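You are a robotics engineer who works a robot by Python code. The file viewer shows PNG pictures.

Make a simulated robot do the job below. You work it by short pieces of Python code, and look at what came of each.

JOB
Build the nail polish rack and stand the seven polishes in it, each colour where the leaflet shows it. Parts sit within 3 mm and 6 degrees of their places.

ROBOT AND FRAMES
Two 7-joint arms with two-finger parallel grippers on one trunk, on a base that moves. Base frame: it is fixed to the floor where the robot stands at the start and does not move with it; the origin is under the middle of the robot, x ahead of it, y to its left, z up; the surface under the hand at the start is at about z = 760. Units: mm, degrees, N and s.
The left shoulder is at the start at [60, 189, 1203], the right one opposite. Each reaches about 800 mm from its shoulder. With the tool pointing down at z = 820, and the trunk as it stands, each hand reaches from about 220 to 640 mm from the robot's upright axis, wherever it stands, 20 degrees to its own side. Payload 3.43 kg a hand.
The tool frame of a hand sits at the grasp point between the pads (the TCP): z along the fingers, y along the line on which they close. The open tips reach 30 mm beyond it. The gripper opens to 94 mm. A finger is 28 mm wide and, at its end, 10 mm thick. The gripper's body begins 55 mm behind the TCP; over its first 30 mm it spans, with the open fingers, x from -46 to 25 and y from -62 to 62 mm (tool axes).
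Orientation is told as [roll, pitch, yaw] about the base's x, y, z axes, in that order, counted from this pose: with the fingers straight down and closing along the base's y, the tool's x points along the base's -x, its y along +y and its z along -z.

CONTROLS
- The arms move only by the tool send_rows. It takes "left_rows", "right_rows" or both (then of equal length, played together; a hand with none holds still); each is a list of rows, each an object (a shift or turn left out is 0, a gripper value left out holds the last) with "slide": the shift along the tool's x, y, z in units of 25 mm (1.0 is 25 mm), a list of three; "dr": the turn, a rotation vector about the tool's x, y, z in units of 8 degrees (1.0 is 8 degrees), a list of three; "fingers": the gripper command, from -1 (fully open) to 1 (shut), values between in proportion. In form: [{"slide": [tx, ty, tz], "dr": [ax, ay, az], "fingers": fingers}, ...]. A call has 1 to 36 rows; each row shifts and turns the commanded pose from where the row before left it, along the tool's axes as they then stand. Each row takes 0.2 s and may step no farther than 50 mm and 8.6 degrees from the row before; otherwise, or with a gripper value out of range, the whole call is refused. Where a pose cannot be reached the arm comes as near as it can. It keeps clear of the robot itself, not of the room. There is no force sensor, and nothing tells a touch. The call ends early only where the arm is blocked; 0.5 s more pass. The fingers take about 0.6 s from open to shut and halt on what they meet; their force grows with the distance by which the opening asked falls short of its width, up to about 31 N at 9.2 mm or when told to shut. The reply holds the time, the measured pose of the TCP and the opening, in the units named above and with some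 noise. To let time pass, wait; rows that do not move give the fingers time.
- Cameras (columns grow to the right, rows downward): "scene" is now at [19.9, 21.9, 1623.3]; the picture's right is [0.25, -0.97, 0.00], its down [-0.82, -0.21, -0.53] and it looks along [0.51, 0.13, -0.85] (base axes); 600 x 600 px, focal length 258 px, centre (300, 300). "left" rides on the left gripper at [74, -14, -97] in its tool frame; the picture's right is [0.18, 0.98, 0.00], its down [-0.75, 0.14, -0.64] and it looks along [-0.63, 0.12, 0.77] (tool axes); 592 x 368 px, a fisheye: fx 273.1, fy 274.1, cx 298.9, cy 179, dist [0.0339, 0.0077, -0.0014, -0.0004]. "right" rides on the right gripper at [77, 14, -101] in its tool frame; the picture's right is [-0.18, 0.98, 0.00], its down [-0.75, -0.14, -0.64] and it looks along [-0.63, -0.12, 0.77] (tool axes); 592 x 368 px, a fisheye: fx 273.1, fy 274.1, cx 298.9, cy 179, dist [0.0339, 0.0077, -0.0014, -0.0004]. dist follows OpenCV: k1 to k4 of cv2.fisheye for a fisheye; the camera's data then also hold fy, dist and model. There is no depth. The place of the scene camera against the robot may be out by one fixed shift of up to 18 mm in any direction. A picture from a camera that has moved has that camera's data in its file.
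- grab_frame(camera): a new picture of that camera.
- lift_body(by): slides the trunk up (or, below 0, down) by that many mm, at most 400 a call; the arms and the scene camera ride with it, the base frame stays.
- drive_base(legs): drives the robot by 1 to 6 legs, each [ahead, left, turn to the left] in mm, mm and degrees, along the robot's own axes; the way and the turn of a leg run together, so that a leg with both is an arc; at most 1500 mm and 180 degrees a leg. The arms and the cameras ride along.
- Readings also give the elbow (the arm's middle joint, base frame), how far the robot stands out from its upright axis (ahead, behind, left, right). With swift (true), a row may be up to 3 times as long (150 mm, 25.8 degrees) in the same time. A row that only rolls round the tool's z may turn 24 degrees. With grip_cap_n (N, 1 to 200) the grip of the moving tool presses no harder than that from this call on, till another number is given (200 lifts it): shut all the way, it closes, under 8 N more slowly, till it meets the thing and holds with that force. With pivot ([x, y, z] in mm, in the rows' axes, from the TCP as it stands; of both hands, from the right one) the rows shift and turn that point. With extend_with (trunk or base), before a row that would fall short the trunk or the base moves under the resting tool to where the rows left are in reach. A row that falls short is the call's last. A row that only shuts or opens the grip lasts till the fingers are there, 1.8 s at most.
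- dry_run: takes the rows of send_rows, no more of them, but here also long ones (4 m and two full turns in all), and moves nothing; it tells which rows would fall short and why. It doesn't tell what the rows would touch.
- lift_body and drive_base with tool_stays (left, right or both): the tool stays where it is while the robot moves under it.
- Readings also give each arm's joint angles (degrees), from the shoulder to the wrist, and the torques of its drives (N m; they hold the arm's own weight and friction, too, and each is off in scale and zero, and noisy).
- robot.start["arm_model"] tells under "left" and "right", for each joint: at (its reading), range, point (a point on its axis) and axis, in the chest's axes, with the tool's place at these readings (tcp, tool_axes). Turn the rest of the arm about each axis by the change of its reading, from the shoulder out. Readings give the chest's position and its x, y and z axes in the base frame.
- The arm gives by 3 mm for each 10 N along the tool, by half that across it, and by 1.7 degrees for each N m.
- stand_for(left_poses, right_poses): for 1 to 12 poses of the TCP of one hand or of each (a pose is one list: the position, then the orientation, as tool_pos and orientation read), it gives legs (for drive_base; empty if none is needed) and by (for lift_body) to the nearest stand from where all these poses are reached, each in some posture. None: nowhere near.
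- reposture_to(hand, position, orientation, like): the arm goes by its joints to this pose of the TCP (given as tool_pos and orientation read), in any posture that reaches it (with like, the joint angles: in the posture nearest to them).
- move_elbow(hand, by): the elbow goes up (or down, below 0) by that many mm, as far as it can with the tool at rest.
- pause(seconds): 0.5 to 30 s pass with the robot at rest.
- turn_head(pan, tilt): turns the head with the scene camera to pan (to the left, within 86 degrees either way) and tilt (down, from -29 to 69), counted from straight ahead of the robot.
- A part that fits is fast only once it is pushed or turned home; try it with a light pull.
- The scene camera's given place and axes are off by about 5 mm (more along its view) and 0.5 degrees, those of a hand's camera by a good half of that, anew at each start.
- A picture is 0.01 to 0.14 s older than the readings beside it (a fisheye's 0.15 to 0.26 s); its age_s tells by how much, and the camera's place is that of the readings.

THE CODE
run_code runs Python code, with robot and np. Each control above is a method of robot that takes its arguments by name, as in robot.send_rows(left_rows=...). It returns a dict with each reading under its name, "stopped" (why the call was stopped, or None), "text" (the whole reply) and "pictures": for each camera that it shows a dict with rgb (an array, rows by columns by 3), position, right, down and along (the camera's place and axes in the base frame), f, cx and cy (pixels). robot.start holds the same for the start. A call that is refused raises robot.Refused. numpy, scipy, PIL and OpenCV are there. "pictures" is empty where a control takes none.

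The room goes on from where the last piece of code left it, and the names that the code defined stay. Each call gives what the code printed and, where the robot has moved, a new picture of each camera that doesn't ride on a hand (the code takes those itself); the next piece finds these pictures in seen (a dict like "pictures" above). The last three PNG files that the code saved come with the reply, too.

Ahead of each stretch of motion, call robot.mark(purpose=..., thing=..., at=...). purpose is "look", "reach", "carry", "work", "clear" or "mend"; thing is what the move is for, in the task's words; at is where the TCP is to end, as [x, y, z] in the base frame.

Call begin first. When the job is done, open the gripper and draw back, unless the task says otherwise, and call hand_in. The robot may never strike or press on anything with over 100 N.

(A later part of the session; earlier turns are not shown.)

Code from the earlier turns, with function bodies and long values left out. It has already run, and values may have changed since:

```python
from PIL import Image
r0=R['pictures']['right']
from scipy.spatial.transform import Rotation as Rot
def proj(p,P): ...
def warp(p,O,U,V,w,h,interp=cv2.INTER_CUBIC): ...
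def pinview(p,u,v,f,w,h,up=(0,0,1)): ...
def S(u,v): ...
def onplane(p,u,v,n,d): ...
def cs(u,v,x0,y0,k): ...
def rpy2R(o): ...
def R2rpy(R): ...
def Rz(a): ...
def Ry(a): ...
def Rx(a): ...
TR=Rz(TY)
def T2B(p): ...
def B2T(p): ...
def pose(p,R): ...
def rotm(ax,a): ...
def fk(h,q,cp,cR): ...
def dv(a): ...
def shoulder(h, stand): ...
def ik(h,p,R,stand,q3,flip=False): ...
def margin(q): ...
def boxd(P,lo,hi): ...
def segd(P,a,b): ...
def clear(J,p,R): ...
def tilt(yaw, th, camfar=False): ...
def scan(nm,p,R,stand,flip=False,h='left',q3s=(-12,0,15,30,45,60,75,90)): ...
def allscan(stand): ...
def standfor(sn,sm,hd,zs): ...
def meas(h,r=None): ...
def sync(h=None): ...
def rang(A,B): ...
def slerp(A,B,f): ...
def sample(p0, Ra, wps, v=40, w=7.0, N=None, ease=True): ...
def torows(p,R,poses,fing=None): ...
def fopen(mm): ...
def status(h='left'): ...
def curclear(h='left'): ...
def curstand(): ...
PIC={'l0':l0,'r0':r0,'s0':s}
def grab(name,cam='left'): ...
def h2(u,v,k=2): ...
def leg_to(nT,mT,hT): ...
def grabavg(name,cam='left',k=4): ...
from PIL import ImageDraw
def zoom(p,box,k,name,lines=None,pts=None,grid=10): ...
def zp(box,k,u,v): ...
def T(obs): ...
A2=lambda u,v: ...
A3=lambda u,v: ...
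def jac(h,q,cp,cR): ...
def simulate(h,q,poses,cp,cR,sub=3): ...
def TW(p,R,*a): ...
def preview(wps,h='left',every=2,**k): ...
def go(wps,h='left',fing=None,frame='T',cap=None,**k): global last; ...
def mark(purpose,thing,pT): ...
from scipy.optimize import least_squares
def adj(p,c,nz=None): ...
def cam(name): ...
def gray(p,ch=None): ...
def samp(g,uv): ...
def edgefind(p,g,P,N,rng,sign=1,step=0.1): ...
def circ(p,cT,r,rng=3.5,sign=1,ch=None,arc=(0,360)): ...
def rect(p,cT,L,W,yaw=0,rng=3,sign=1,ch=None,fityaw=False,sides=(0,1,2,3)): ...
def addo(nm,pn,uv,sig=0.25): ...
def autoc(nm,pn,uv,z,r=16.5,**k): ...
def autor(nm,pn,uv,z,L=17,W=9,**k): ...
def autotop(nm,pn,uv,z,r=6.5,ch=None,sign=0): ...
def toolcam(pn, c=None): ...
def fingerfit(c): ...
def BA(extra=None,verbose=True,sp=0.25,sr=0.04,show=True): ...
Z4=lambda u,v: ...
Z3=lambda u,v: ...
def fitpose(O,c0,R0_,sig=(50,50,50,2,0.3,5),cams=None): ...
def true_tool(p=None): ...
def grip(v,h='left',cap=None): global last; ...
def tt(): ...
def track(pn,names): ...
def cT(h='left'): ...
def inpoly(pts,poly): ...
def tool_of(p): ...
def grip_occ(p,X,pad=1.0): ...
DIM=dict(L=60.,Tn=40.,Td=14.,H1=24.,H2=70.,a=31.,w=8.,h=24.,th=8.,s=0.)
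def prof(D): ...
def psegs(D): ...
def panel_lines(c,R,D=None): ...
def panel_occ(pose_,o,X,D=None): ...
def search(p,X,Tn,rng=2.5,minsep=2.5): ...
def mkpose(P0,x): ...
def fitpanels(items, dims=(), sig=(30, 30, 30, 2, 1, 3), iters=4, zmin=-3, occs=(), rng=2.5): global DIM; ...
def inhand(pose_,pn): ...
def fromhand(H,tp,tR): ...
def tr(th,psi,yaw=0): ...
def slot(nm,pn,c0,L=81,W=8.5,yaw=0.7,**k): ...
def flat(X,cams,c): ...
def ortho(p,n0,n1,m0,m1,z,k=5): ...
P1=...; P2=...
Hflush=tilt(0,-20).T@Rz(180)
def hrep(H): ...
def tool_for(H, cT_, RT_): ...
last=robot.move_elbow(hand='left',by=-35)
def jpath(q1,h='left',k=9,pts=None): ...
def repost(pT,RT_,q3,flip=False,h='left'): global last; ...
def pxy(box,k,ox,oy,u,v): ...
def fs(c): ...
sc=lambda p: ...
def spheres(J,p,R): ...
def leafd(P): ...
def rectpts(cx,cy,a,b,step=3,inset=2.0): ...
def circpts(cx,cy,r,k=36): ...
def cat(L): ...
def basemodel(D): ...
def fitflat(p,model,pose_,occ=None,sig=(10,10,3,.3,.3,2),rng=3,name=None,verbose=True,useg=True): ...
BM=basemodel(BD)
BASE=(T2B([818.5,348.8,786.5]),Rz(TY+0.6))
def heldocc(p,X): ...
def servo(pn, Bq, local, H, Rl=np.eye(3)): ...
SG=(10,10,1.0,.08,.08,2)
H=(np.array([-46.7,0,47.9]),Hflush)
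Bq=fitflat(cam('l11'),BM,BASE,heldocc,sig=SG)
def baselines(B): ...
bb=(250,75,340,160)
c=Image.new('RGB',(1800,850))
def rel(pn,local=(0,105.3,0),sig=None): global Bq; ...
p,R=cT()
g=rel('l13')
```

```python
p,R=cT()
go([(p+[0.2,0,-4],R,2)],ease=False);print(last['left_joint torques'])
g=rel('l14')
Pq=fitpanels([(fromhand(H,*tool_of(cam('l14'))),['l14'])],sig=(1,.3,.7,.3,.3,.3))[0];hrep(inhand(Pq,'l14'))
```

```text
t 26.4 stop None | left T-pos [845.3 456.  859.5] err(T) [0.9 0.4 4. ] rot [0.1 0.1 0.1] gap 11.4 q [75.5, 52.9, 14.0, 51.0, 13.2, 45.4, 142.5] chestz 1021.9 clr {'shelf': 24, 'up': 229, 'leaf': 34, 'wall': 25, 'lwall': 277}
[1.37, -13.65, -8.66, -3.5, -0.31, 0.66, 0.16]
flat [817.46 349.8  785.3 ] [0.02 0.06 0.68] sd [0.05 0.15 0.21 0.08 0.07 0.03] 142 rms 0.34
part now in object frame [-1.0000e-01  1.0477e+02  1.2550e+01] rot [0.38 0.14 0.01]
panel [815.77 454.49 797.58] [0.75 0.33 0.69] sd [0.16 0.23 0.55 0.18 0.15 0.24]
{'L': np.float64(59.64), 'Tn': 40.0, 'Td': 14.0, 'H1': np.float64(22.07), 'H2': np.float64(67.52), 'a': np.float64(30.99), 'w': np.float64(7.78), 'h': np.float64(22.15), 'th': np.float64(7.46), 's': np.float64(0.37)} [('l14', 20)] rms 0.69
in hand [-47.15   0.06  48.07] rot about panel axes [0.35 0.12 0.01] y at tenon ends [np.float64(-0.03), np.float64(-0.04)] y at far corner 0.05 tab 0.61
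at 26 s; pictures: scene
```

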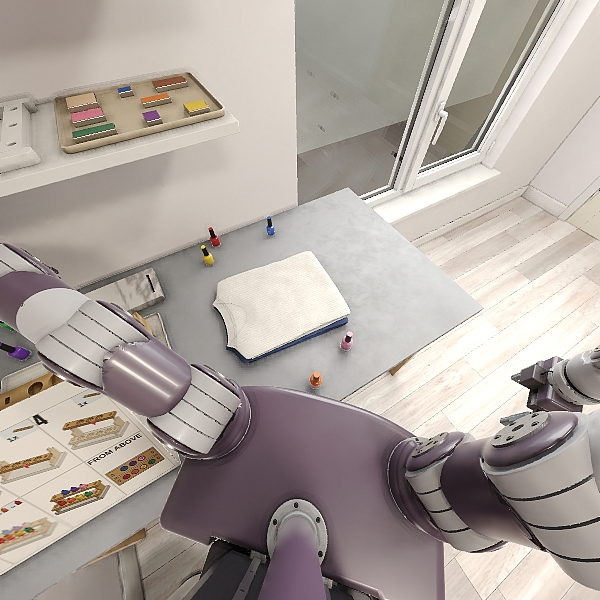

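```python
def sideview(p,P,y,k=8,x0=-70,x1=70,z0=-28,z1=35):
    c,R=P;img=warp(p,c+R@np.array([x0,y,z1]),R[:,0]/k,-R[:,2]/k,(x1-x0)*k,(z1-z0)*k);im=Image.fromarray(img);d=ImageDraw.Draw(im)
    for x in range(x0,x1,10): d.line([((x-x0)*k,0),((x-x0)*k,8)],fill=(0,0,255));d.text(((x-x0)*k,10),str(x),fill=(0,0,255))
    for z in range(-25,z1,5): d.line([(0,(z1-z)*k),(8,(z1-z)*k)],fill=(0,0,255));d.text((10,(z1-z)*k-5),str(z),fill=(0,0,255))
    for x,z in prof(DIM): d.ellipse([(x-x0)*k-2,(z1-z)*k-2,(x-x0)*k+2,(z1-z)*k+2],fill=(255,0,0))
    return im
# calibrate r0 locally on the panel
Pr=fitflat(r0,cat([(np.linspace(a,b,8)[1:-1],np.tile((b-a)/np.linalg.norm(b-a),(6,1))) for a,b in psegs(DIM)[[2,3,6,15,16,12]]]),(P2[0]+T2B([0,-1,-4]),P2[1]),sig=(5,2,5,.1,.1,.1),useg=False)
c=Image.new('RGB',(1120,1512))
c.paste(sideview(r0,Pr,-3.75),(0,0));c.paste(sideview(cam('l7'),P2,3.75),(0,504));c.paste(sideview(cam('l3'),P1,3.75),(0,1008));c.save('a.png')
```

```text
flat [615.98 286.49 780.25] [-0.07 -0.11 -1.03] sd [1.21 1.23 1.11 0.1  0.1  0.1 ] 35 rms 0.77
at 26 s; pictures: a.png
```

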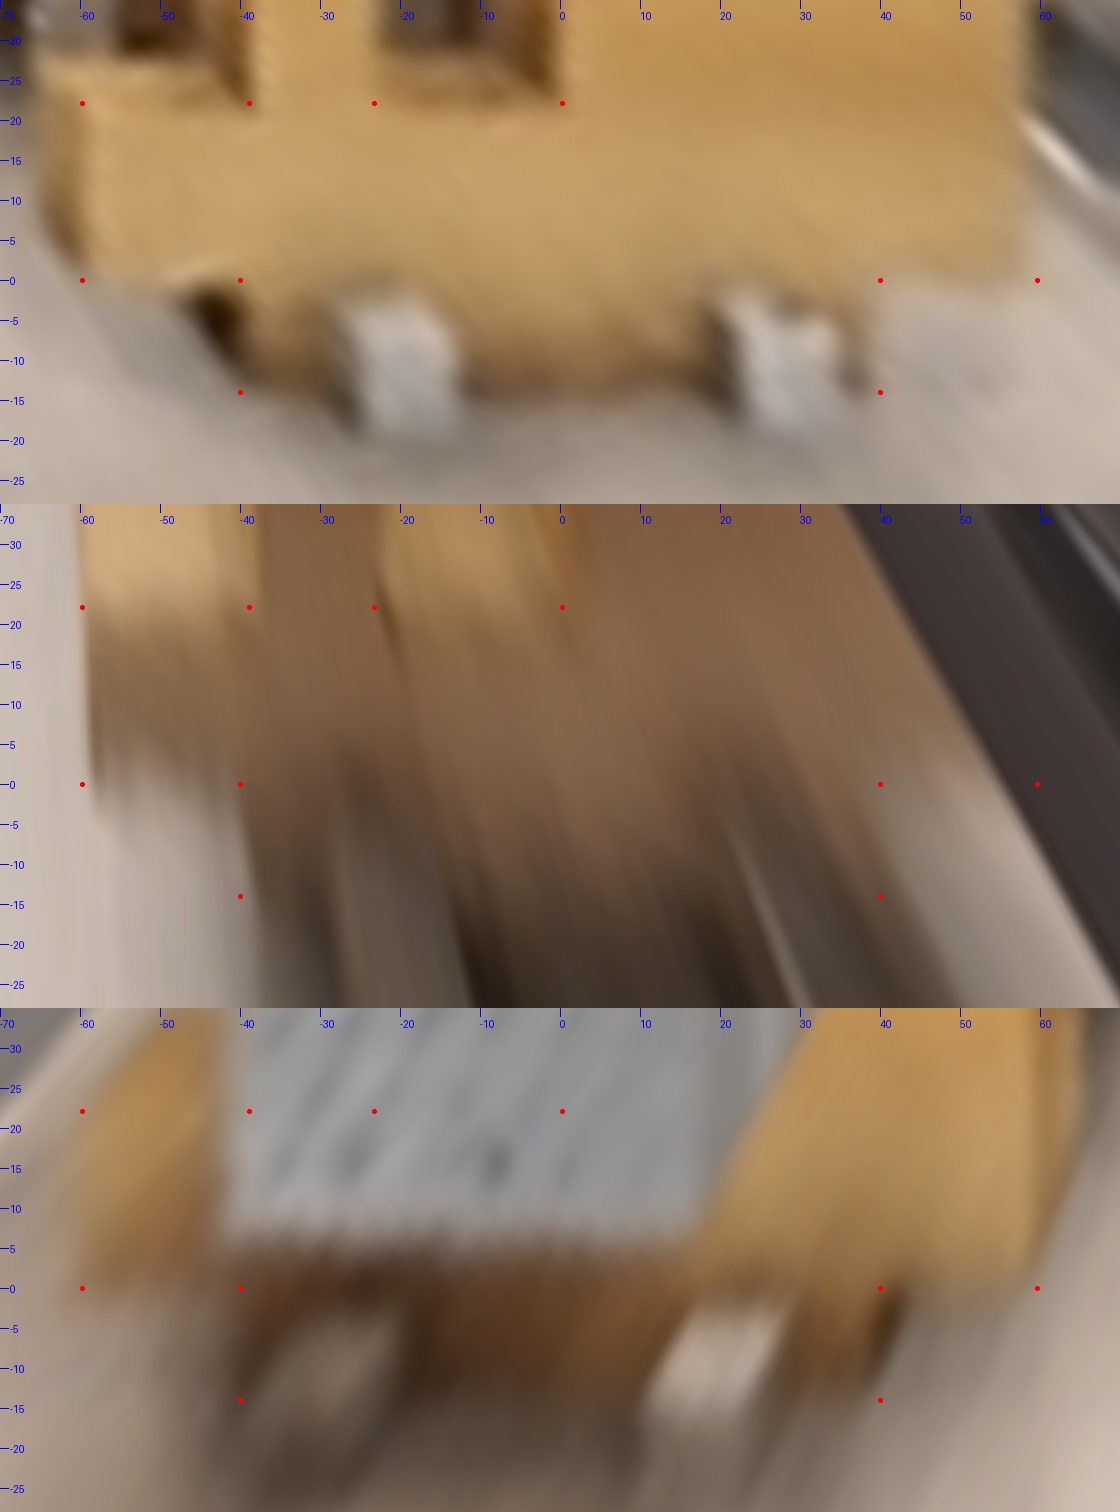

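```python
H=(np.array([-47.0,0,48.0]),Hflush)
p,R=cT()
mark('work','side panel',[843,455,847])
go([(p+[0.4,0.4,-6],R,2)],ease=False);print(last['left_joint torques'])
g=rel('l15')
Pq=fitpanels([(fromhand(H,*tool_of(cam('l15'))),['l15'])],sig=(1,.3,.7,.3,.6,.3))[0];hrep(inhand(Pq,'l15'))
```

```text
t 27.6 stop None | left T-pos [847.8 456.  849.9] err(T) [3.  0.1 0.4] rot [ 0.  -0.4  0.2] gap 11.4 q [75.5, 53.3, 14.6, 51.1, 14.1, 43.9, 141.6] chestz 1021.0 clr {'shelf': 30, 'up': 234, 'leaf': 31, 'wall': 25, 'lwall': 278}
[1.72, -17.92, -12.3, -5.08, -0.11, 0.4, 0.11]
flat [818.38 349.85 783.53] [0.02 0.03 0.55] sd [0.05 0.18 0.22 0.08 0.07 0.03] 142 rms 0.36
part now in object frame [  1.98 104.68   4.27] rot [ 0.19 -0.29  0.08]
panel [819.77 454.51 788.02] [ 0.38 -0.88  0.65] sd [0.36 0.24 0.62 0.21 0.28 0.25]
{'L': np.float64(59.64), 'Tn': 40.0, 'Td': 14.0, 'H1': np.float64(22.07), 'H2': np.float64(67.52), 'a': np.float64(30.99), 'w': np.float64(7.78), 'h': np.float64(22.15), 'th': np.float64(7.46), 's': np.float64(0.37)} [('l15', 22)] rms 0.68
in hand [-4.656e+01  4.000e-02  4.795e+01] rot about panel axes [ 0.17 -0.62  0.02] y at tenon ends [np.float64(0.01), np.float64(-0.02)] y at far corner 0.02 tab 0.29
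at 28 s; pictures: scene
```

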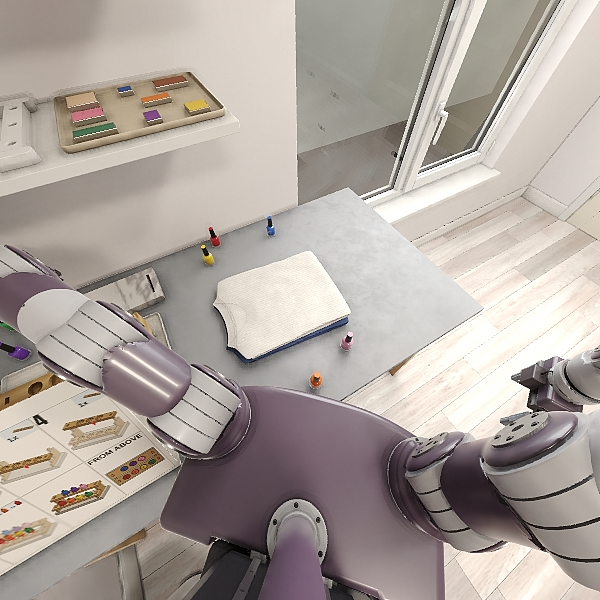

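```python
p,R=cT()
go([(p+[2,0,-3],R,3),(p+[2,0,-12],R,3)],ease=False);print(last['left_joint torques'])
g=rel('l16')
Pq=fitpanels([(fromhand(H,*tool_of(cam('l16'))),['l16'])],sig=(1,.3,.7,.3,.6,.3))[0];hrep(inhand(Pq,'l16'))
c=Image.new('RGB',(1800,850));c.paste(zoom(cam('l16'),bb,10,None),(0,0));c.paste(zoom(cam('l16'),bb,10,None,baselines(Bq)+panel_lines(*Pq)),(900,0));c.save('a.png')
```

```text
t 28.7 stop None | left T-pos [845.4 456.1 848.1] err(T) [-1.4  0.1 10.6] rot [ 0.1 -0.9  0.2] gap 11.5 q [75.7, 54.3, 14.5, 50.4, 14.5, 43.5, 141.2] chestz 1022.4 clr {'shelf': 32, 'up': 235, 'leaf': 31, 'wall': 27, 'lwall': 276}
[1.19, -8.35, -3.78, -1.87, -0.5, -0.05, 0.03]
flat [817.33 349.8  786.46] [0.02 0.08 0.68] sd [0.05 0.17 0.21 0.08 0.07 0.03] 142 rms 0.34
part now in object frame [  2.07 105.26   0.27] rot [ 0.19 -0.85  0.02]
panel [818.8  454.94 787.06] [ 0.37 -1.64  0.65] sd [0.3  0.24 0.6  0.21 0.23 0.25]
{'L': np.float64(59.64), 'Tn': 40.0, 'Td': 14.0, 'H1': np.float64(22.07), 'H2': np.float64(67.52), 'a': np.float64(30.99), 'w': np.float64(7.78), 'h': np.float64(22.15), 'th': np.float64(7.46), 's': np.float64(0.37)} [('l16', 23)] rms 0.74
in hand [-46.28   0.14  47.95] rot about panel axes [ 0.15 -0.86 -0.05] y at tenon ends [np.float64(0.06), np.float64(0.13)] y at far corner 0.19 tab 0.4
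at 29 s; pictures: scene, a.png
```

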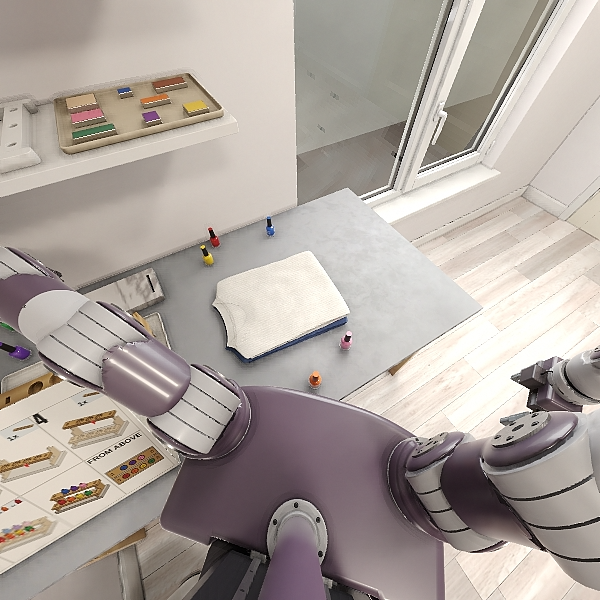

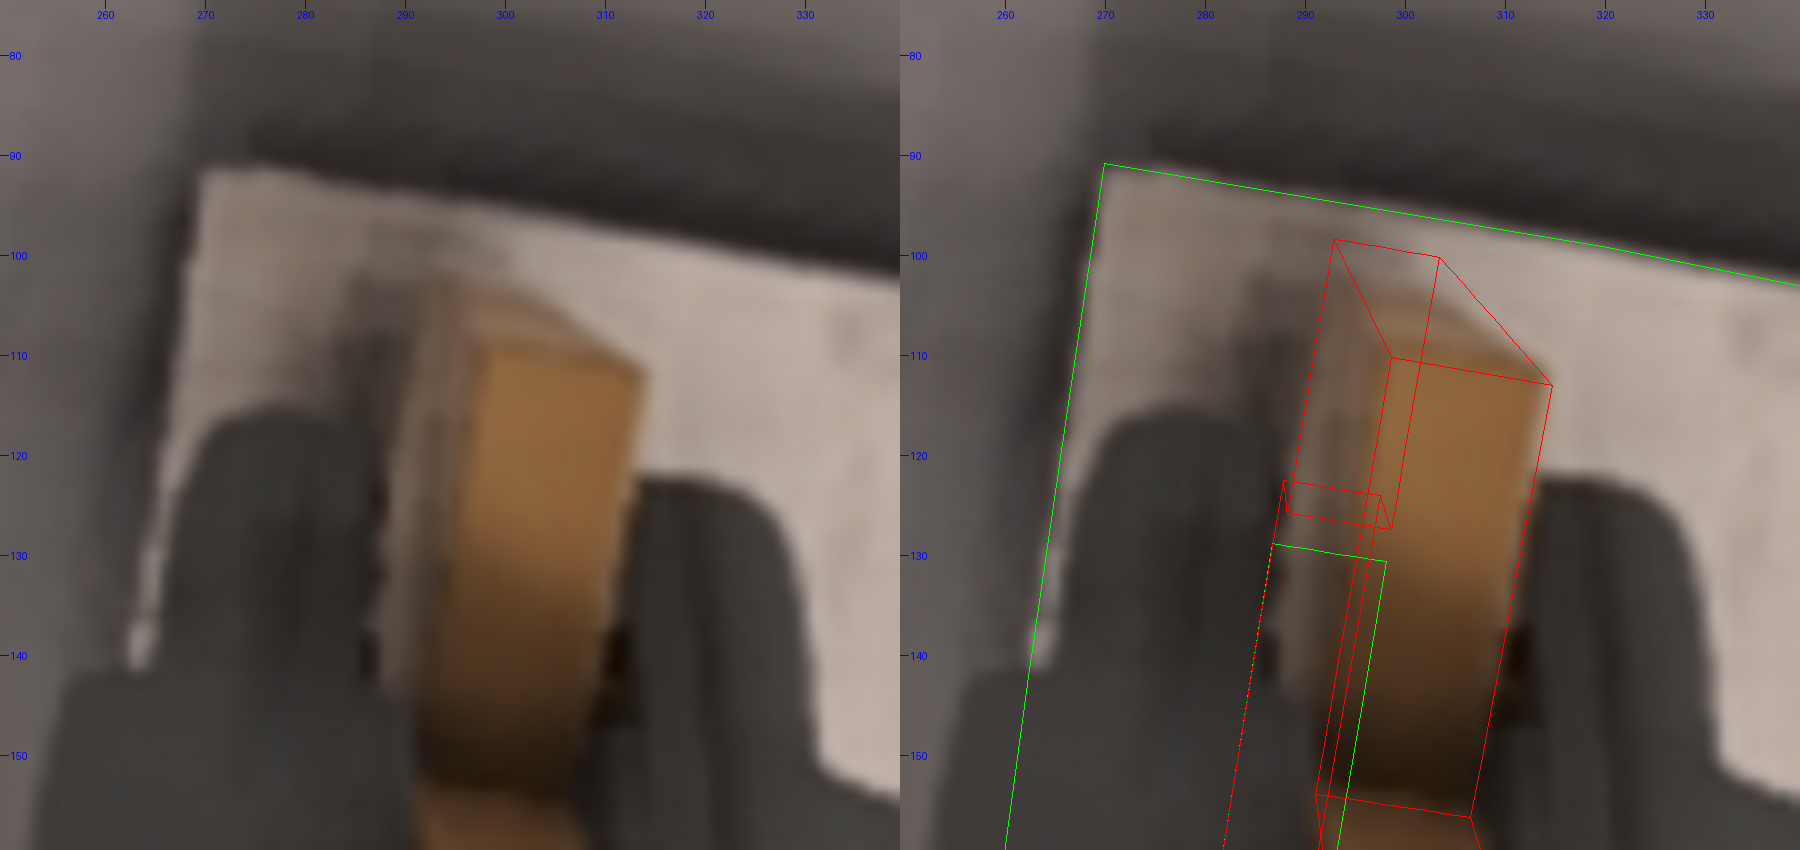

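```python
def pivot(H,a,about=(29,0,66),d=(0,0,0)):
    R=H[1]@Ry(a);ab=np.array(about,float);return H[0]+H[1]@ab-R@ab+H[1]@np.array(d,float),R
def inbase(P,B): print('panel in base frame',((P[0]-B[0])@B[1]).round(2),'rot',np.degrees(Rot.from_matrix(B[1].T@P[1]).as_rotvec()).round(2))
for pn,a in(('l14',0),('l15',1),('l16',2)):
    Bq=fitflat(cam(pn),BM,BASE,heldocc,sig=(10,10,2,.08,.08,2),verbose=False)
    Pq=fitpanels([(fromhand(pivot(H,a),*tool_of(cam(pn))),[pn])],sig=(2,.2,.5,.2,2,.2),rng=1.5)[0];inbase(Pq,Bq)
bb2=(280,92,325,212)
c=Image.new('RGB',(1800,1200))
for i,pn in enumerate(('l11','l14','l15','l16')): c.paste(zoom(cam(pn),bb2,10,None,grid=5),(450*i,0))
c.save('a.png')
```

```text
panel [815.73 454.47 797.64] [0.66 0.4  0.63] sd [0.17 0.16 0.44 0.14 0.17 0.17]
{'L': np.float64(59.64), 'Tn': 40.0, 'Td': 14.0, 'H1': np.float64(22.07), 'H2': np.float64(67.52), 'a': np.float64(30.99), 'w': np.float64(7.78), 'h': np.float64(22.15), 'th': np.float64(7.46), 's': np.float64(0.37)} [('l14', 20)] rms 0.71
panel in base frame [ -0.5  104.69  12.3 ] rot [ 0.64  0.34 -0.04]
panel [817.22 454.39 788.37] [0.4  1.59 0.53] sd [0.32 0.17 0.47 0.15 0.28 0.17]
{'L': np.float64(59.64), 'Tn': 40.0, 'Td': 14.0, 'H1': np.float64(22.07), 'H2': np.float64(67.52), 'a': np.float64(30.99), 'w': np.float64(7.78), 'h': np.float64(22.15), 'th': np.float64(7.46), 's': np.float64(0.37)} [('l15', 17)] rms 0.76
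panel in base frame [ -0.17 104.55   4.82] rot [ 0.39  1.56 -0.02]
panel [816.33 454.89 788.03] [0.32 0.8  0.56] sd [0.24 0.17 0.45 0.15 0.22 0.17]
{'L': np.float64(59.64), 'Tn': 40.0, 'Td': 14.0, 'H1': np.float64(22.07), 'H2': np.float64(67.52), 'a': np.float64(30.99), 'w': np.float64(7.78), 'h': np.float64(22.15), 'th': np.float64(7.46), 's': np.float64(0.37)} [('l16', 20)] rms 0.77
panel in base frame [  0.25 105.09   1.54] rot [ 0.31  0.73 -0.13]
at 29 s; pictures: a.png
```

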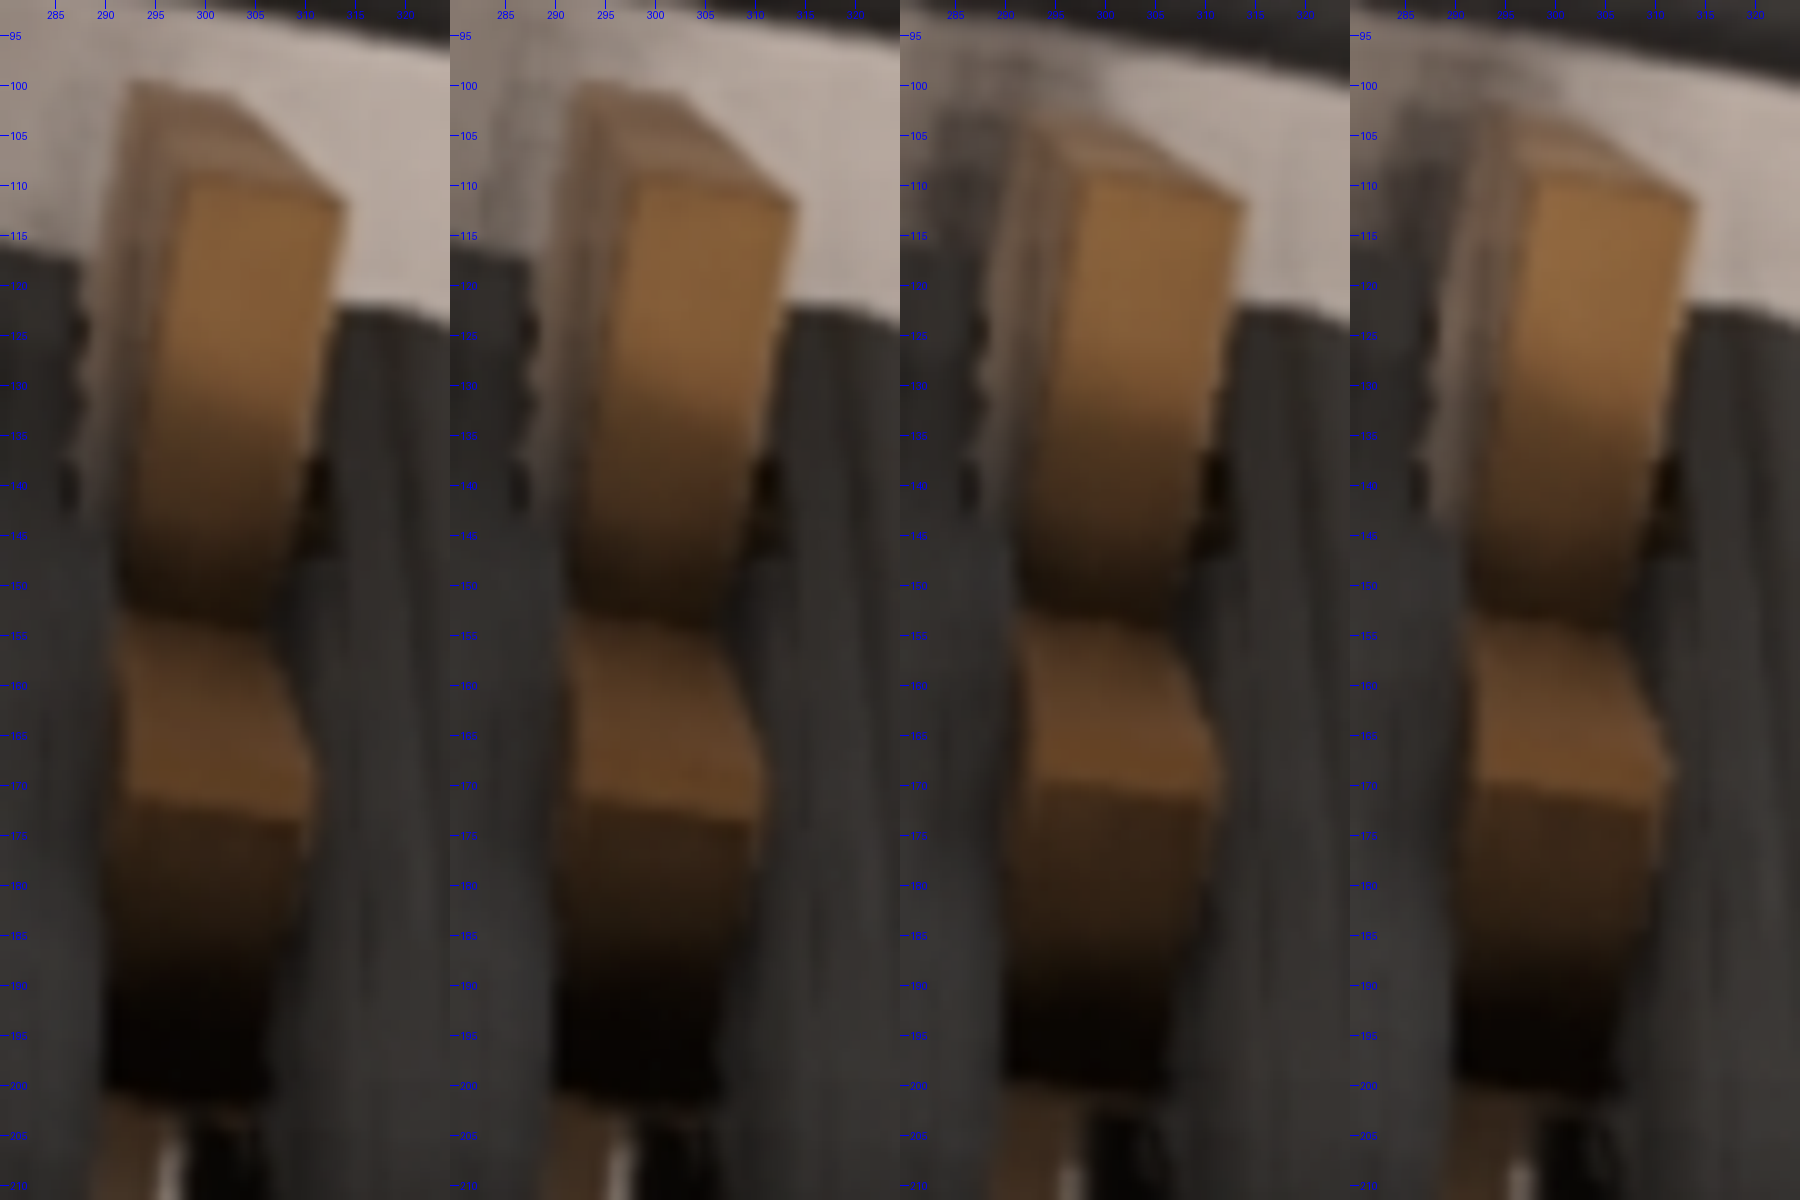

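```python
Hs=inhand(Pq,'l16')
def seat(pn,Hs,local=105.3):
    global Bq,Pq
    grabavg(pn);Bq=fitflat(cam(pn),BM,BASE,heldocc,sig=(10,10,2,.08,.08,2),verbose=False)
    Pq=fitpanels([(fromhand(Hs,*tool_of(cam(pn))),[pn])],sig=(2,.2,.5,.2,2,.2),rng=1.5)[0];inbase(Pq,Bq);print('base',B2T(Bq[0]).round(1));print('hand in base',((tool_of(cam(pn))[0]-Bq[0])@Bq[1]).round(2))
    return inhand(Pq,pn)
print('hand in base',((tool_of(cam('l16'))[0]-Bq[0])@Bq[1]).round(2))
p,R=cT()
go([(p+[-4,0,-4],R,2.5)],ease=False);print(last['left_joint torques'])
Hs=seat('l17',Hs)
```

```text
hand in base [ 28.91 105.06  61.85]
t 29.5 stop None | left T-pos [845.1 456.3 846.8] err(T) [ 2.2  0.4 13.3] rot [ 0.3 -0.8  0.2] gap 11.4 q [75.7, 53.7, 14.9, 51.1, 14.5, 42.8, 141.1] chestz 1021.7 clr {'shelf': 33, 'up': 235, 'leaf': 31, 'wall': 28, 'lwall': 276}
[2.19, -4.29, 0.94, 1.09, -1.38, 1.52, 0.08]
panel [817.39 454.96 787.47] [ 0.52 -0.17  0.54] sd [0.23 0.16 0.45 0.12 0.21 0.16]
{'L': np.float64(59.64), 'Tn': 40.0, 'Td': 14.0, 'H1': np.float64(22.07), 'H2': np.float64(67.52), 'a': np.float64(30.99), 'w': np.float64(7.78), 'h': np.float64(22.15), 'th': np.float64(7.46), 's': np.float64(0.37)} [('l17', 21)] rms 0.62
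panel in base frame [  0.45 105.25   0.94] rot [ 0.5  -0.21 -0.07]
base [818.1 349.7 786.5]
hand in base [ 27.95 105.1   61.44]
at 30 s; pictures: scene
```

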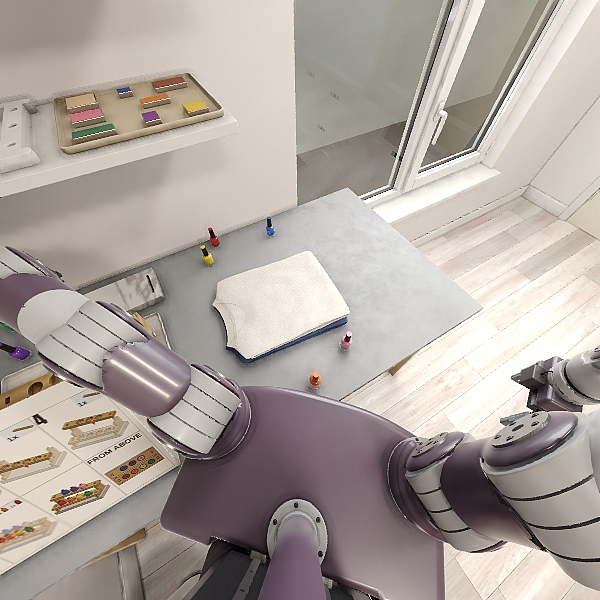

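```python
p,R=cT()
go([(p+[1.5,0,16.5],R,4)],ease=False);print(last['left_joint torques'])
Hs=seat('l18',Hs)
```

```text
t 30.8 stop None | left T-pos [844.2 456.6 848.4] err(T) [-0.2  0.7 -1.6] rot [-0.1 -0.2  0.1] gap 11.4 q [75.7, 53.4, 14.6, 51.2, 14.0, 44.1, 141.6] chestz 1021.8 clr {'shelf': 31, 'up': 233, 'leaf': 31, 'wall': 28, 'lwall': 276}
[1.26, -19.51, -13.65, -5.73, 0.02, -0.09, 0.06]
panel [814.73 454.42 789.35] [0.27 0.17 0.65] sd [0.23 0.16 0.46 0.14 0.21 0.17]
{'L': np.float64(59.64), 'Tn': 40.0, 'Td': 14.0, 'H1': np.float64(22.07), 'H2': np.float64(67.52), 'a': np.float64(30.99), 'w': np.float64(7.78), 'h': np.float64(22.15), 'th': np.float64(7.46), 's': np.float64(0.37)} [('l18', 20)] rms 0.57
panel in base frame [-7.0000e-02  1.0525e+02  1.6400e+00] rot [0.27 0.01 0.08]
base [815.8 349.2 787.7]
hand in base [ 27.61 105.36  61.71]
at 31 s; pictures: scene
```

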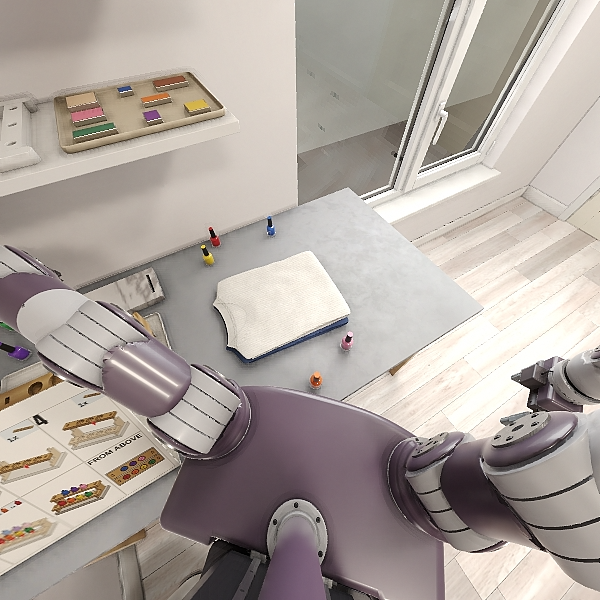

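```python
p,R=cT()
go([(p+[0,0,3],R,3)],ease=False);print(last['left_joint torques'])
Hs=seat('l19',Hs)
```

```text
t 31.3 stop None | left T-pos [845.  456.8 852. ] err(T) [ 0.6  0.9 -1. ] rot [-0.  -0.2  0.2] gap 11.4 q [75.6, 53.1, 14.5, 51.3, 13.9, 44.3, 141.7] chestz 1022.0 clr {'shelf': 29, 'up': 232, 'leaf': 32, 'wall': 27, 'lwall': 277}
[1.17, -19.31, -13.51, -5.67, 0.13, -0.1, 0.11]
panel [816.96 453.01 792.77] [0.32 0.12 0.68] sd [0.24 0.16 0.45 0.13 0.22 0.16]
{'L': np.float64(59.64), 'Tn': 40.0, 'Td': 14.0, 'H1': np.float64(22.07), 'H2': np.float64(67.52), 'a': np.float64(30.99), 'w': np.float64(7.78), 'h': np.float64(22.15), 'th': np.float64(7.46), 's': np.float64(0.37)} [('l19', 21)] rms 0.7
panel in base frame [-2.0000e-02  1.0511e+02  3.8100e+00] rot [0.33 0.01 0.05]
base [818.1 347.9 789. ]
hand in base [ 27.62 105.16  63.99]
at 31 s; pictures: scene
```

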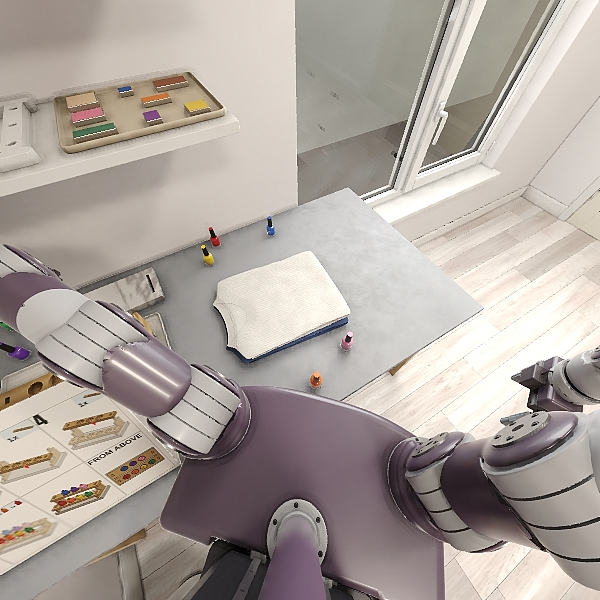

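```python
from scipy.ndimage import gaussian_filter
def align(pa,pb,B,region,verbose=True):
    # motion of a plane patch (points X in the base frame of picture a) as seen by the hand, a -> b
    A=cam(pa);ga=gaussian_filter(gray(PIC[pa]),.7);gb=gaussian_filter(gray(PIC[pb]),.7)
    X=region;ok=~grip_occ(A,X,3)&~heldocc(A,X);X=X[ok];Ia=samp(ga,proj(A,X));c0=B[0]+B[1]@np.array([0,105.3,0])
    def f(x):
        Y=(X-c0)@Rot.from_rotvec(np.radians(TR@x[3:6])).as_matrix().T+c0+TR@x[:3]
        return samp(gb,proj(A,Y))*(1+x[6])+x[7]-Ia
    so=least_squares(f,np.zeros(8),loss='soft_l1',f_scale=1.5,diff_step=None,x_scale=[1,1,1,.3,.3,.3,.01,1]);sd=np.sqrt(np.diag(np.linalg.inv(so.jac.T@so.jac)))*np.std(so.fun)
    print(pa,pb,'shift',so.x[:3].round(2),'rot',so.x[3:6].round(2),'sd',sd[:6].round(2),round(np.std(so.fun),2));return so.x
B18=fitflat(cam('l18'),BM,BASE,heldocc,sig=(10,10,2,.08,.08,2),verbose=False)
gx,gy=np.meshgrid(np.arange(-60,65.5,.8),np.arange(-125.5,126,.8));Xb=np.c_[gx.ravel(),gy.ravel(),0*gx.ravel()]@B18[1].T+B18[0]
for pb in('l17','l19'): align('l18',pb,B18,Xb)
gx,gy=np.meshgrid(np.arange(720,945,1.5),np.r_[np.arange(-50,190,2),np.arange(500,800,2)]);Xt=np.c_[gx.ravel(),gy.ravel(),762+0*gx.ravel()]@TR.T
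for pb in('l17','l19'): align('l18',pb,B18,Xt)
c=Image.new('RGB',(1800,850))
for i,pn in enumerate(('l17','l18','l19')): c.paste(zoom(PIC[pn],(255,75,315,160),10,None),(600*i,0))
c.save('a.png')
```

```text
l18 l17 shift [-1.35 -0.14  0.25] rot [-0.38  0.59  0.07] sd [0.01 0.01 0.04 0.01 0.01 0.  ] 1.71
l18 l19 shift [-0.05  0.12 -2.93] rot [-0.14 -0.24  0.09] sd [0.01 0.02 0.05 0.01 0.01 0.  ] 1.7
l18 l17 shift [-1.12  0.28  0.33] rot [-0.38  0.61  0.04] sd [0.01 0.02 0.01 0.   0.01 0.  ] 1.31
l18 l19 shift [-0.2   0.25 -3.14] rot [-0.15 -0.26  0.09] sd [0.01 0.02 0.01 0.   0.01 0.  ] 1.26
at 31 s; pictures: a.png
```

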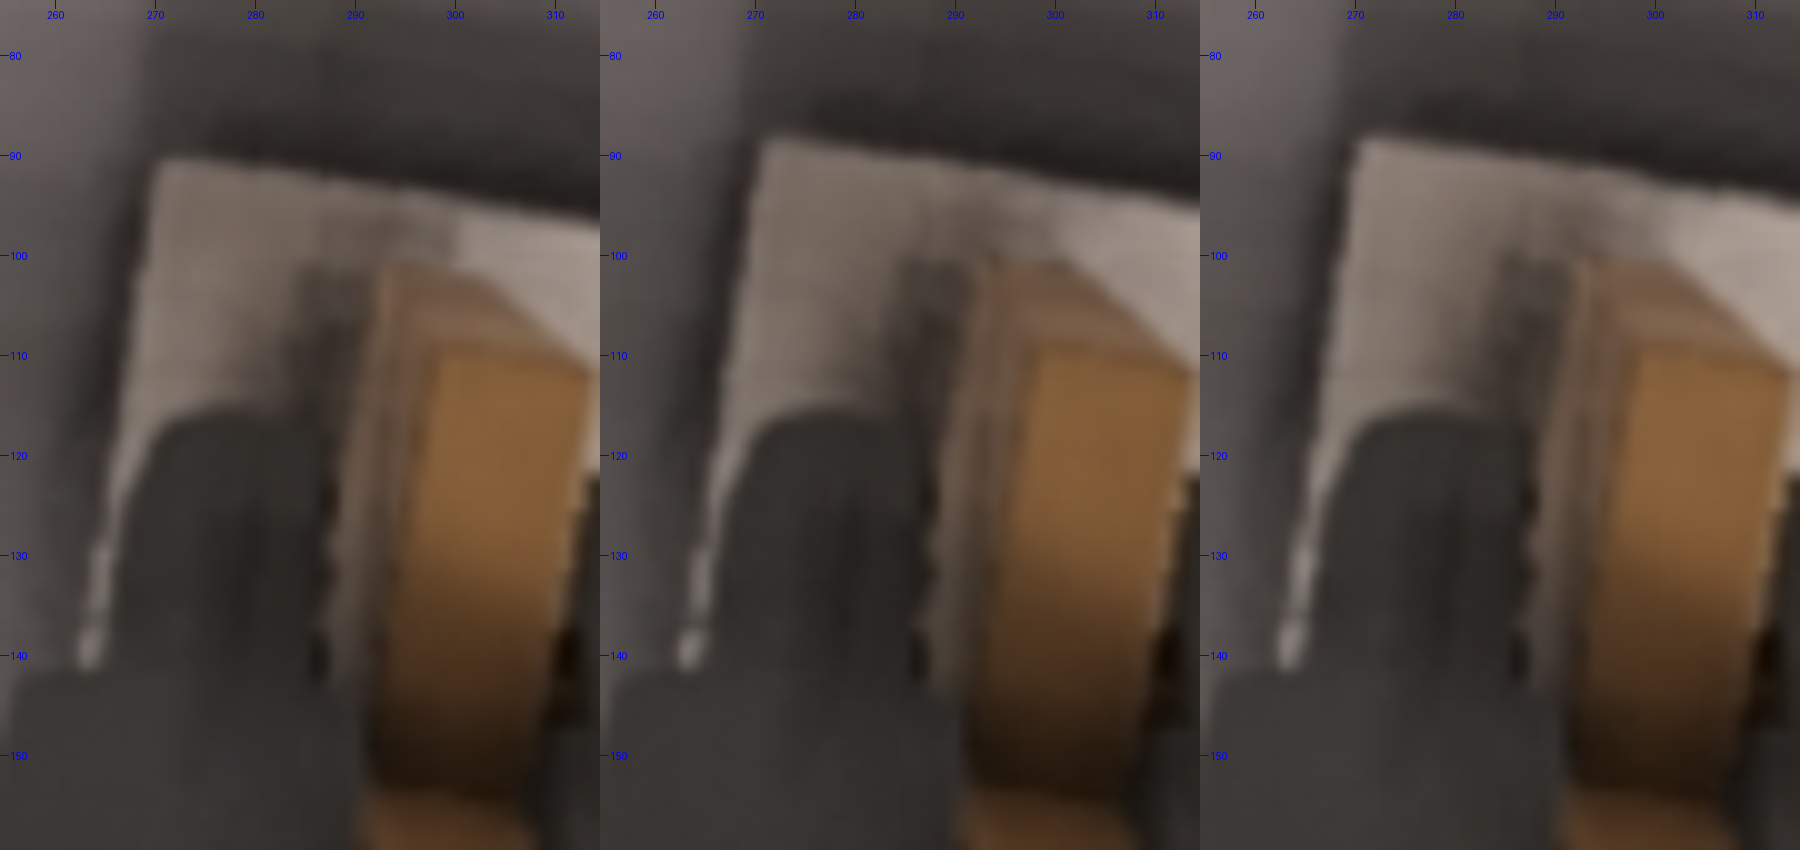

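```python
p,R=cT()
go([(p+[0,0,-5],R,3),(p+[-1.5,0,-24],R,5)],ease=False);print(last['left_joint torques'])
Hs=seat('l20',Hs);align('l18','l20',B18,Xb);align('l18','l20',B18,Xt)
```

```text
t 32.9 stop None | left T-pos [844.4 456.5 842.7] err(T) [ 1.5  0.5 13.7] rot [ 0.3 -0.8  0.3] gap 12.1 q [75.8, 54.1, 15.1, 51.1, 14.7, 42.4, 140.8] chestz 1023.1 clr {'shelf': 34, 'up': 235, 'leaf': 32, 'wall': 28, 'lwall': 277}
[2.04, -4.61, 1.54, 1.61, -1.48, 1.2, 0.11]
panel [815.03 455.37 783.75] [ 0.73 -0.55  0.59] sd [0.23 0.16 0.43 0.12 0.2  0.16]
{'L': np.float64(59.64), 'Tn': 40.0, 'Td': 14.0, 'H1': np.float64(22.07), 'H2': np.float64(67.52), 'a': np.float64(30.99), 'w': np.float64(7.78), 'h': np.float64(22.15), 'th': np.float64(7.46), 's': np.float64(0.37)} [('l20', 22)] rms 0.78
panel in base frame [ -0.12 104.9   -2.43] rot [ 0.71 -0.63  0.01]
base [816.2 350.5 786.2]
hand in base [ 26.84 104.7   57.77]
l18 l20 shift [-0.07  0.12  3.6 ] rot [-0.46  0.55  0.03] sd [0.01 0.02 0.06 0.01 0.01 0.  ] 1.97
l18 l20 shift [0.34 0.44 4.2 ] rot [-0.38  0.71  0.  ] sd [0.01 0.03 0.02 0.   0.01 0.  ] 1.68
at 33 s; pictures: scene
```

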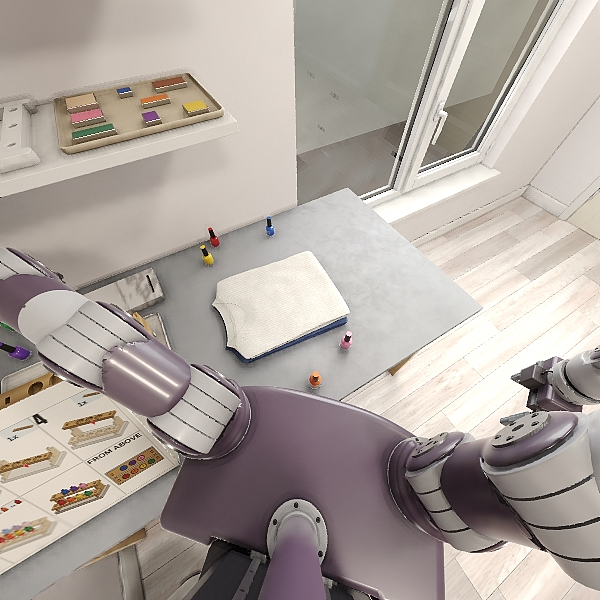

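```python
c=Image.new('RGB',(1800,1300))
for i,pn in enumerate(('l17','l19','l20')): c.paste(zoom(PIC[pn],(270,85,330,215),10,None,grid=5),(600*i,0))
c.save('a.png')
for dz in(0,3.6):
    Hx=(Hs[0]+Hs[1]@np.array([0,0,dz]),Hs[1]);Pq=fitpanels([(fromhand(Hx,*tool_of(cam('l20'))),['l20'])],sig=(2,.3,5,.3,2,.2),rng=2)[0];inbase(Pq,Bq)
```

```text
panel [814.98 455.44 784.82] [ 0.65 -0.32  0.56] sd [0.23 0.21 0.76 0.15 0.24 0.17]
{'L': np.float64(59.64), 'Tn': 40.0, 'Td': 14.0, 'H1': np.float64(22.07), 'H2': np.float64(67.52), 'a': np.float64(30.99), 'w': np.float64(7.78), 'h': np.float64(22.15), 'th': np.float64(7.46), 's': np.float64(0.37)} [('l20', 24)] rms 0.77
panel in base frame [ -0.17 104.97  -1.36] rot [ 0.63 -0.39 -0.03]
panel [815.08 455.5  787.34] [ 0.58 -0.22  0.62] sd [0.23 0.2  0.8  0.13 0.24 0.16]
{'L': np.float64(59.64), 'Tn': 40.0, 'Td': 14.0, 'H1': np.float64(22.07), 'H2': np.float64(67.52), 'a': np.float64(30.99), 'w': np.float64(7.78), 'h': np.float64(22.15), 'th': np.float64(7.46), 's': np.float64(0.37)} [('l20', 28)] rms 0.59
panel in base frame [-7.0000e-02  1.0503e+02  1.1600e+00] rot [ 0.56 -0.29  0.03]
at 33 s; pictures: a.png
```

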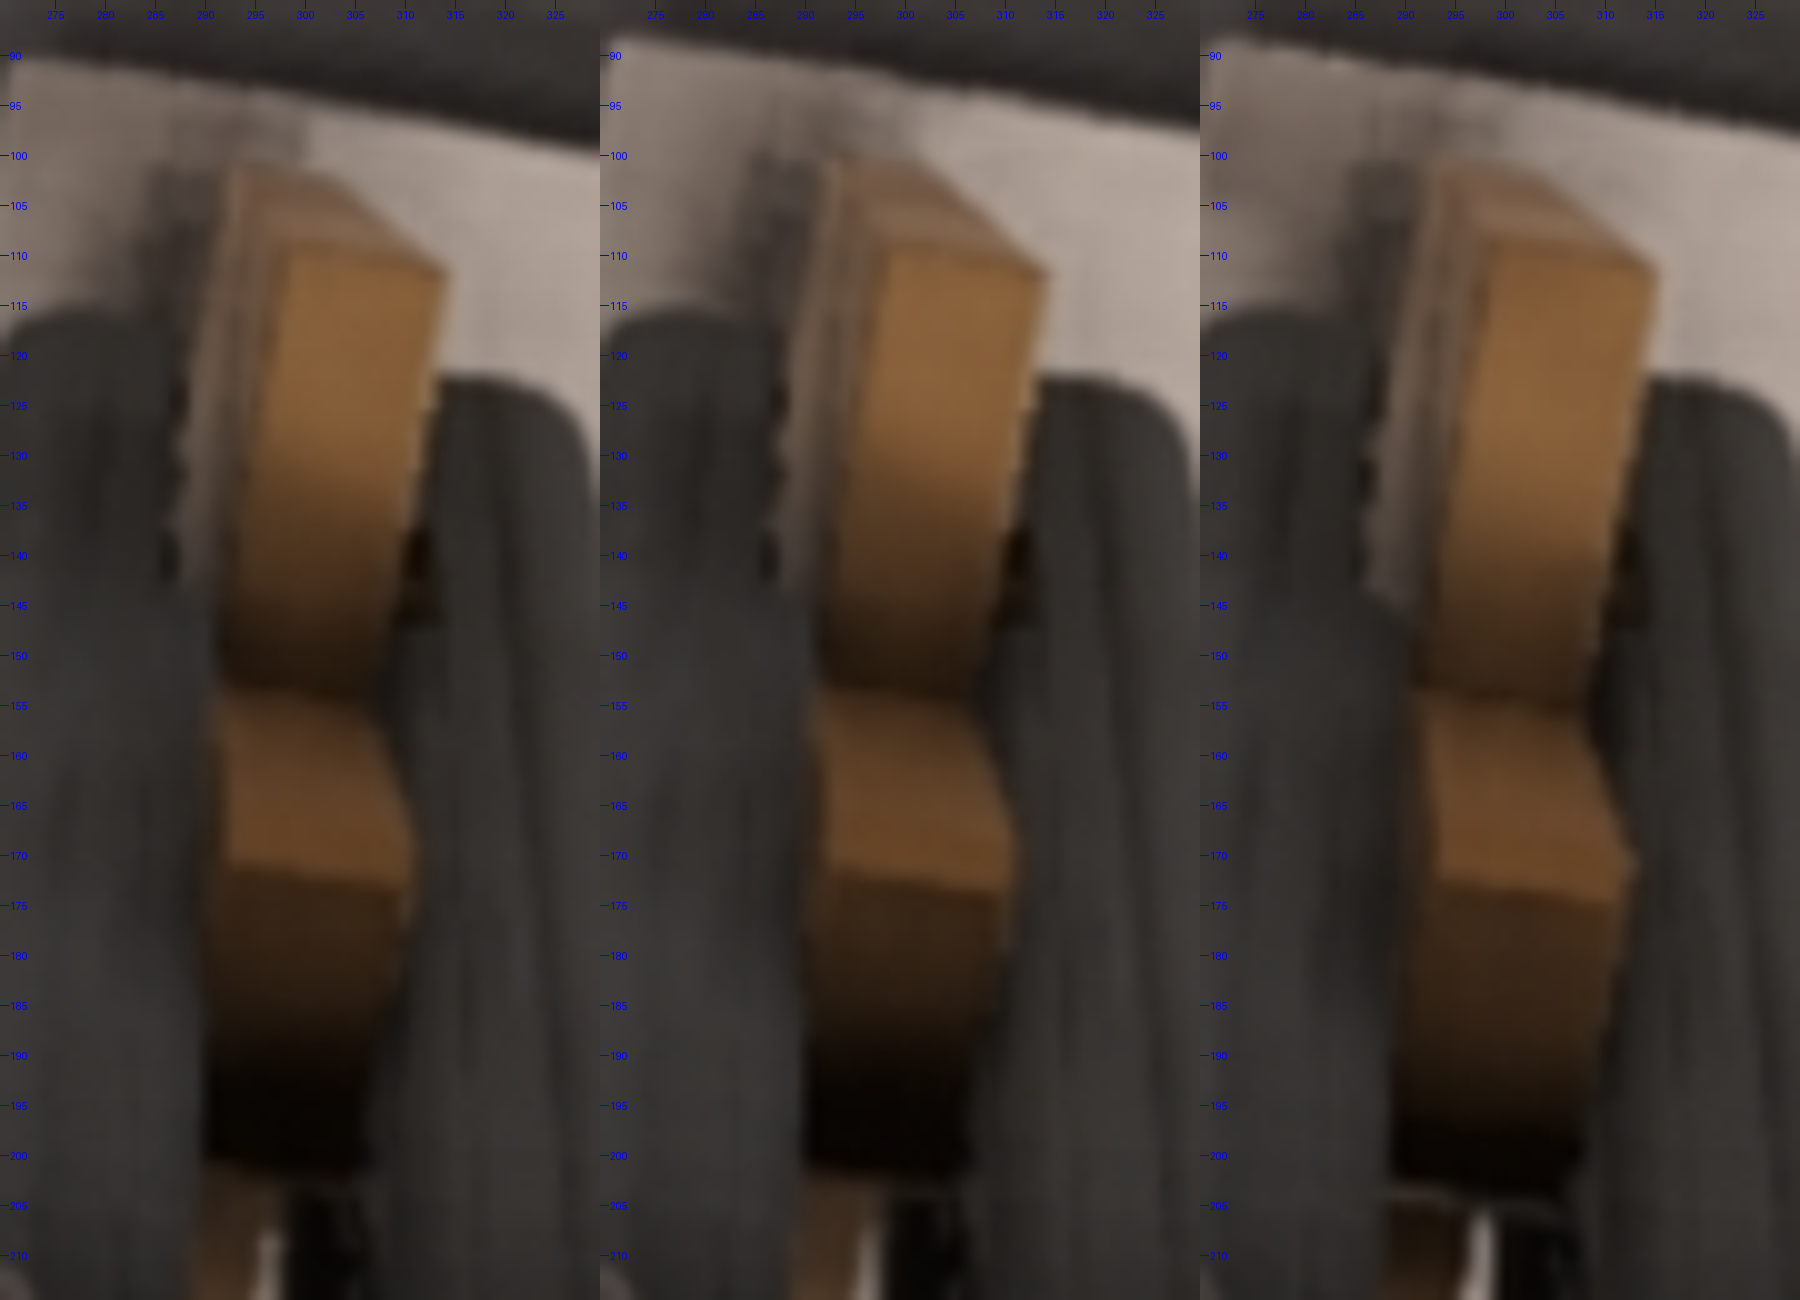

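```python
S0=curstand()
for th in(25,30,35,40): scan(f'placeR {th}',[818.5+16,243.5,786.5+51+22],tr(th,-180,.6),S0,q3s=(10,20,30))
G2=B2T(P2[0]+P2[1]@np.array([16,0,51]));print(G2)
p,R=cT()
wps=[(p+[0,0,13],R),((790,455,882),R),((700,400,900),tr(27,-180,0)),((600,292,893),tr(35,-180,-1)),(G2,tr(35,-180,-1.05))]
ps=preview(wps)
```

```text
placeR 25 10:shelf-4(J4 90,11,17,163) 20:shelf0(J4 83,10,18,163) 30:shelf6(J4 76,9,20,164)
placeR 30 10:shelf2(J4 94,26,9,147) 20:shelf7(J4 88,23,10,151) 30:shelf13(J4 81,19,12,154)
placeR 35 10:shelf8(J4 99,99,5,75) 20:shelf13(J4 92,82,5,92) 30:shelf19(J4 85,61,5,112)
placeR 40 10:shelf14(J4 102,150,11,23) 20:shelf18(J4 96,146,10,27) 30:shelf24(J4 89,139,8,35)
[634.13218046 288.29770172 831.90122156]
0 [839. 456. 845.] [ 76.  54.  15.  51.  14.  43. 141.] err 0.0 0.0 {'shelf': 33, 'up': 234, 'leaf': 33, 'wall': 31, 'lwall': 277}
2 [780. 449. 884.] [ 79.  36.  23.  68.  18.  38. 134.] err 0.0 0.0 {'shelf': 25, 'up': 188, 'leaf': 81, 'wall': 92, 'lwall': 284}
4 [718. 411. 896.] [ 81.  16.  34.  86.  34.  26. 116.] err 0.0 0.0 {'shelf': 62, 'up': 180, 'leaf': 113, 'wall': 164, 'lwall': 321}
6 [665. 362. 898.] [81. -5. 50. 97. 54. 21. 95.] err 0.0 0.0 {'shelf': 115, 'up': 205, 'leaf': 76, 'wall': 227, 'lwall': 370}
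8 [615. 308. 894.] [ 79. -16.  52. 116.  91.  18.  59.] err 0.0 0.0 {'shelf': 159, 'up': 229, 'leaf': 19, 'wall': 286, 'lwall': 423}
10 [625. 289. 848.] [ 74. -16.  65. 109. 119.  19.  34.] err 0.0 0.0 {'shelf': 167, 'up': 227, 'leaf': 13, 'wall': 278, 'lwall': 442}
11 [634. 288. 832.] [ 73. -14.  70. 104. 123.  19.  32.] err 0.0 0.0 {'shelf': 162, 'up': 229, 'leaf': 18, 'wall': 269, 'lwall': 443}
at 33 s; pictures: none, as the robot has not moved
```

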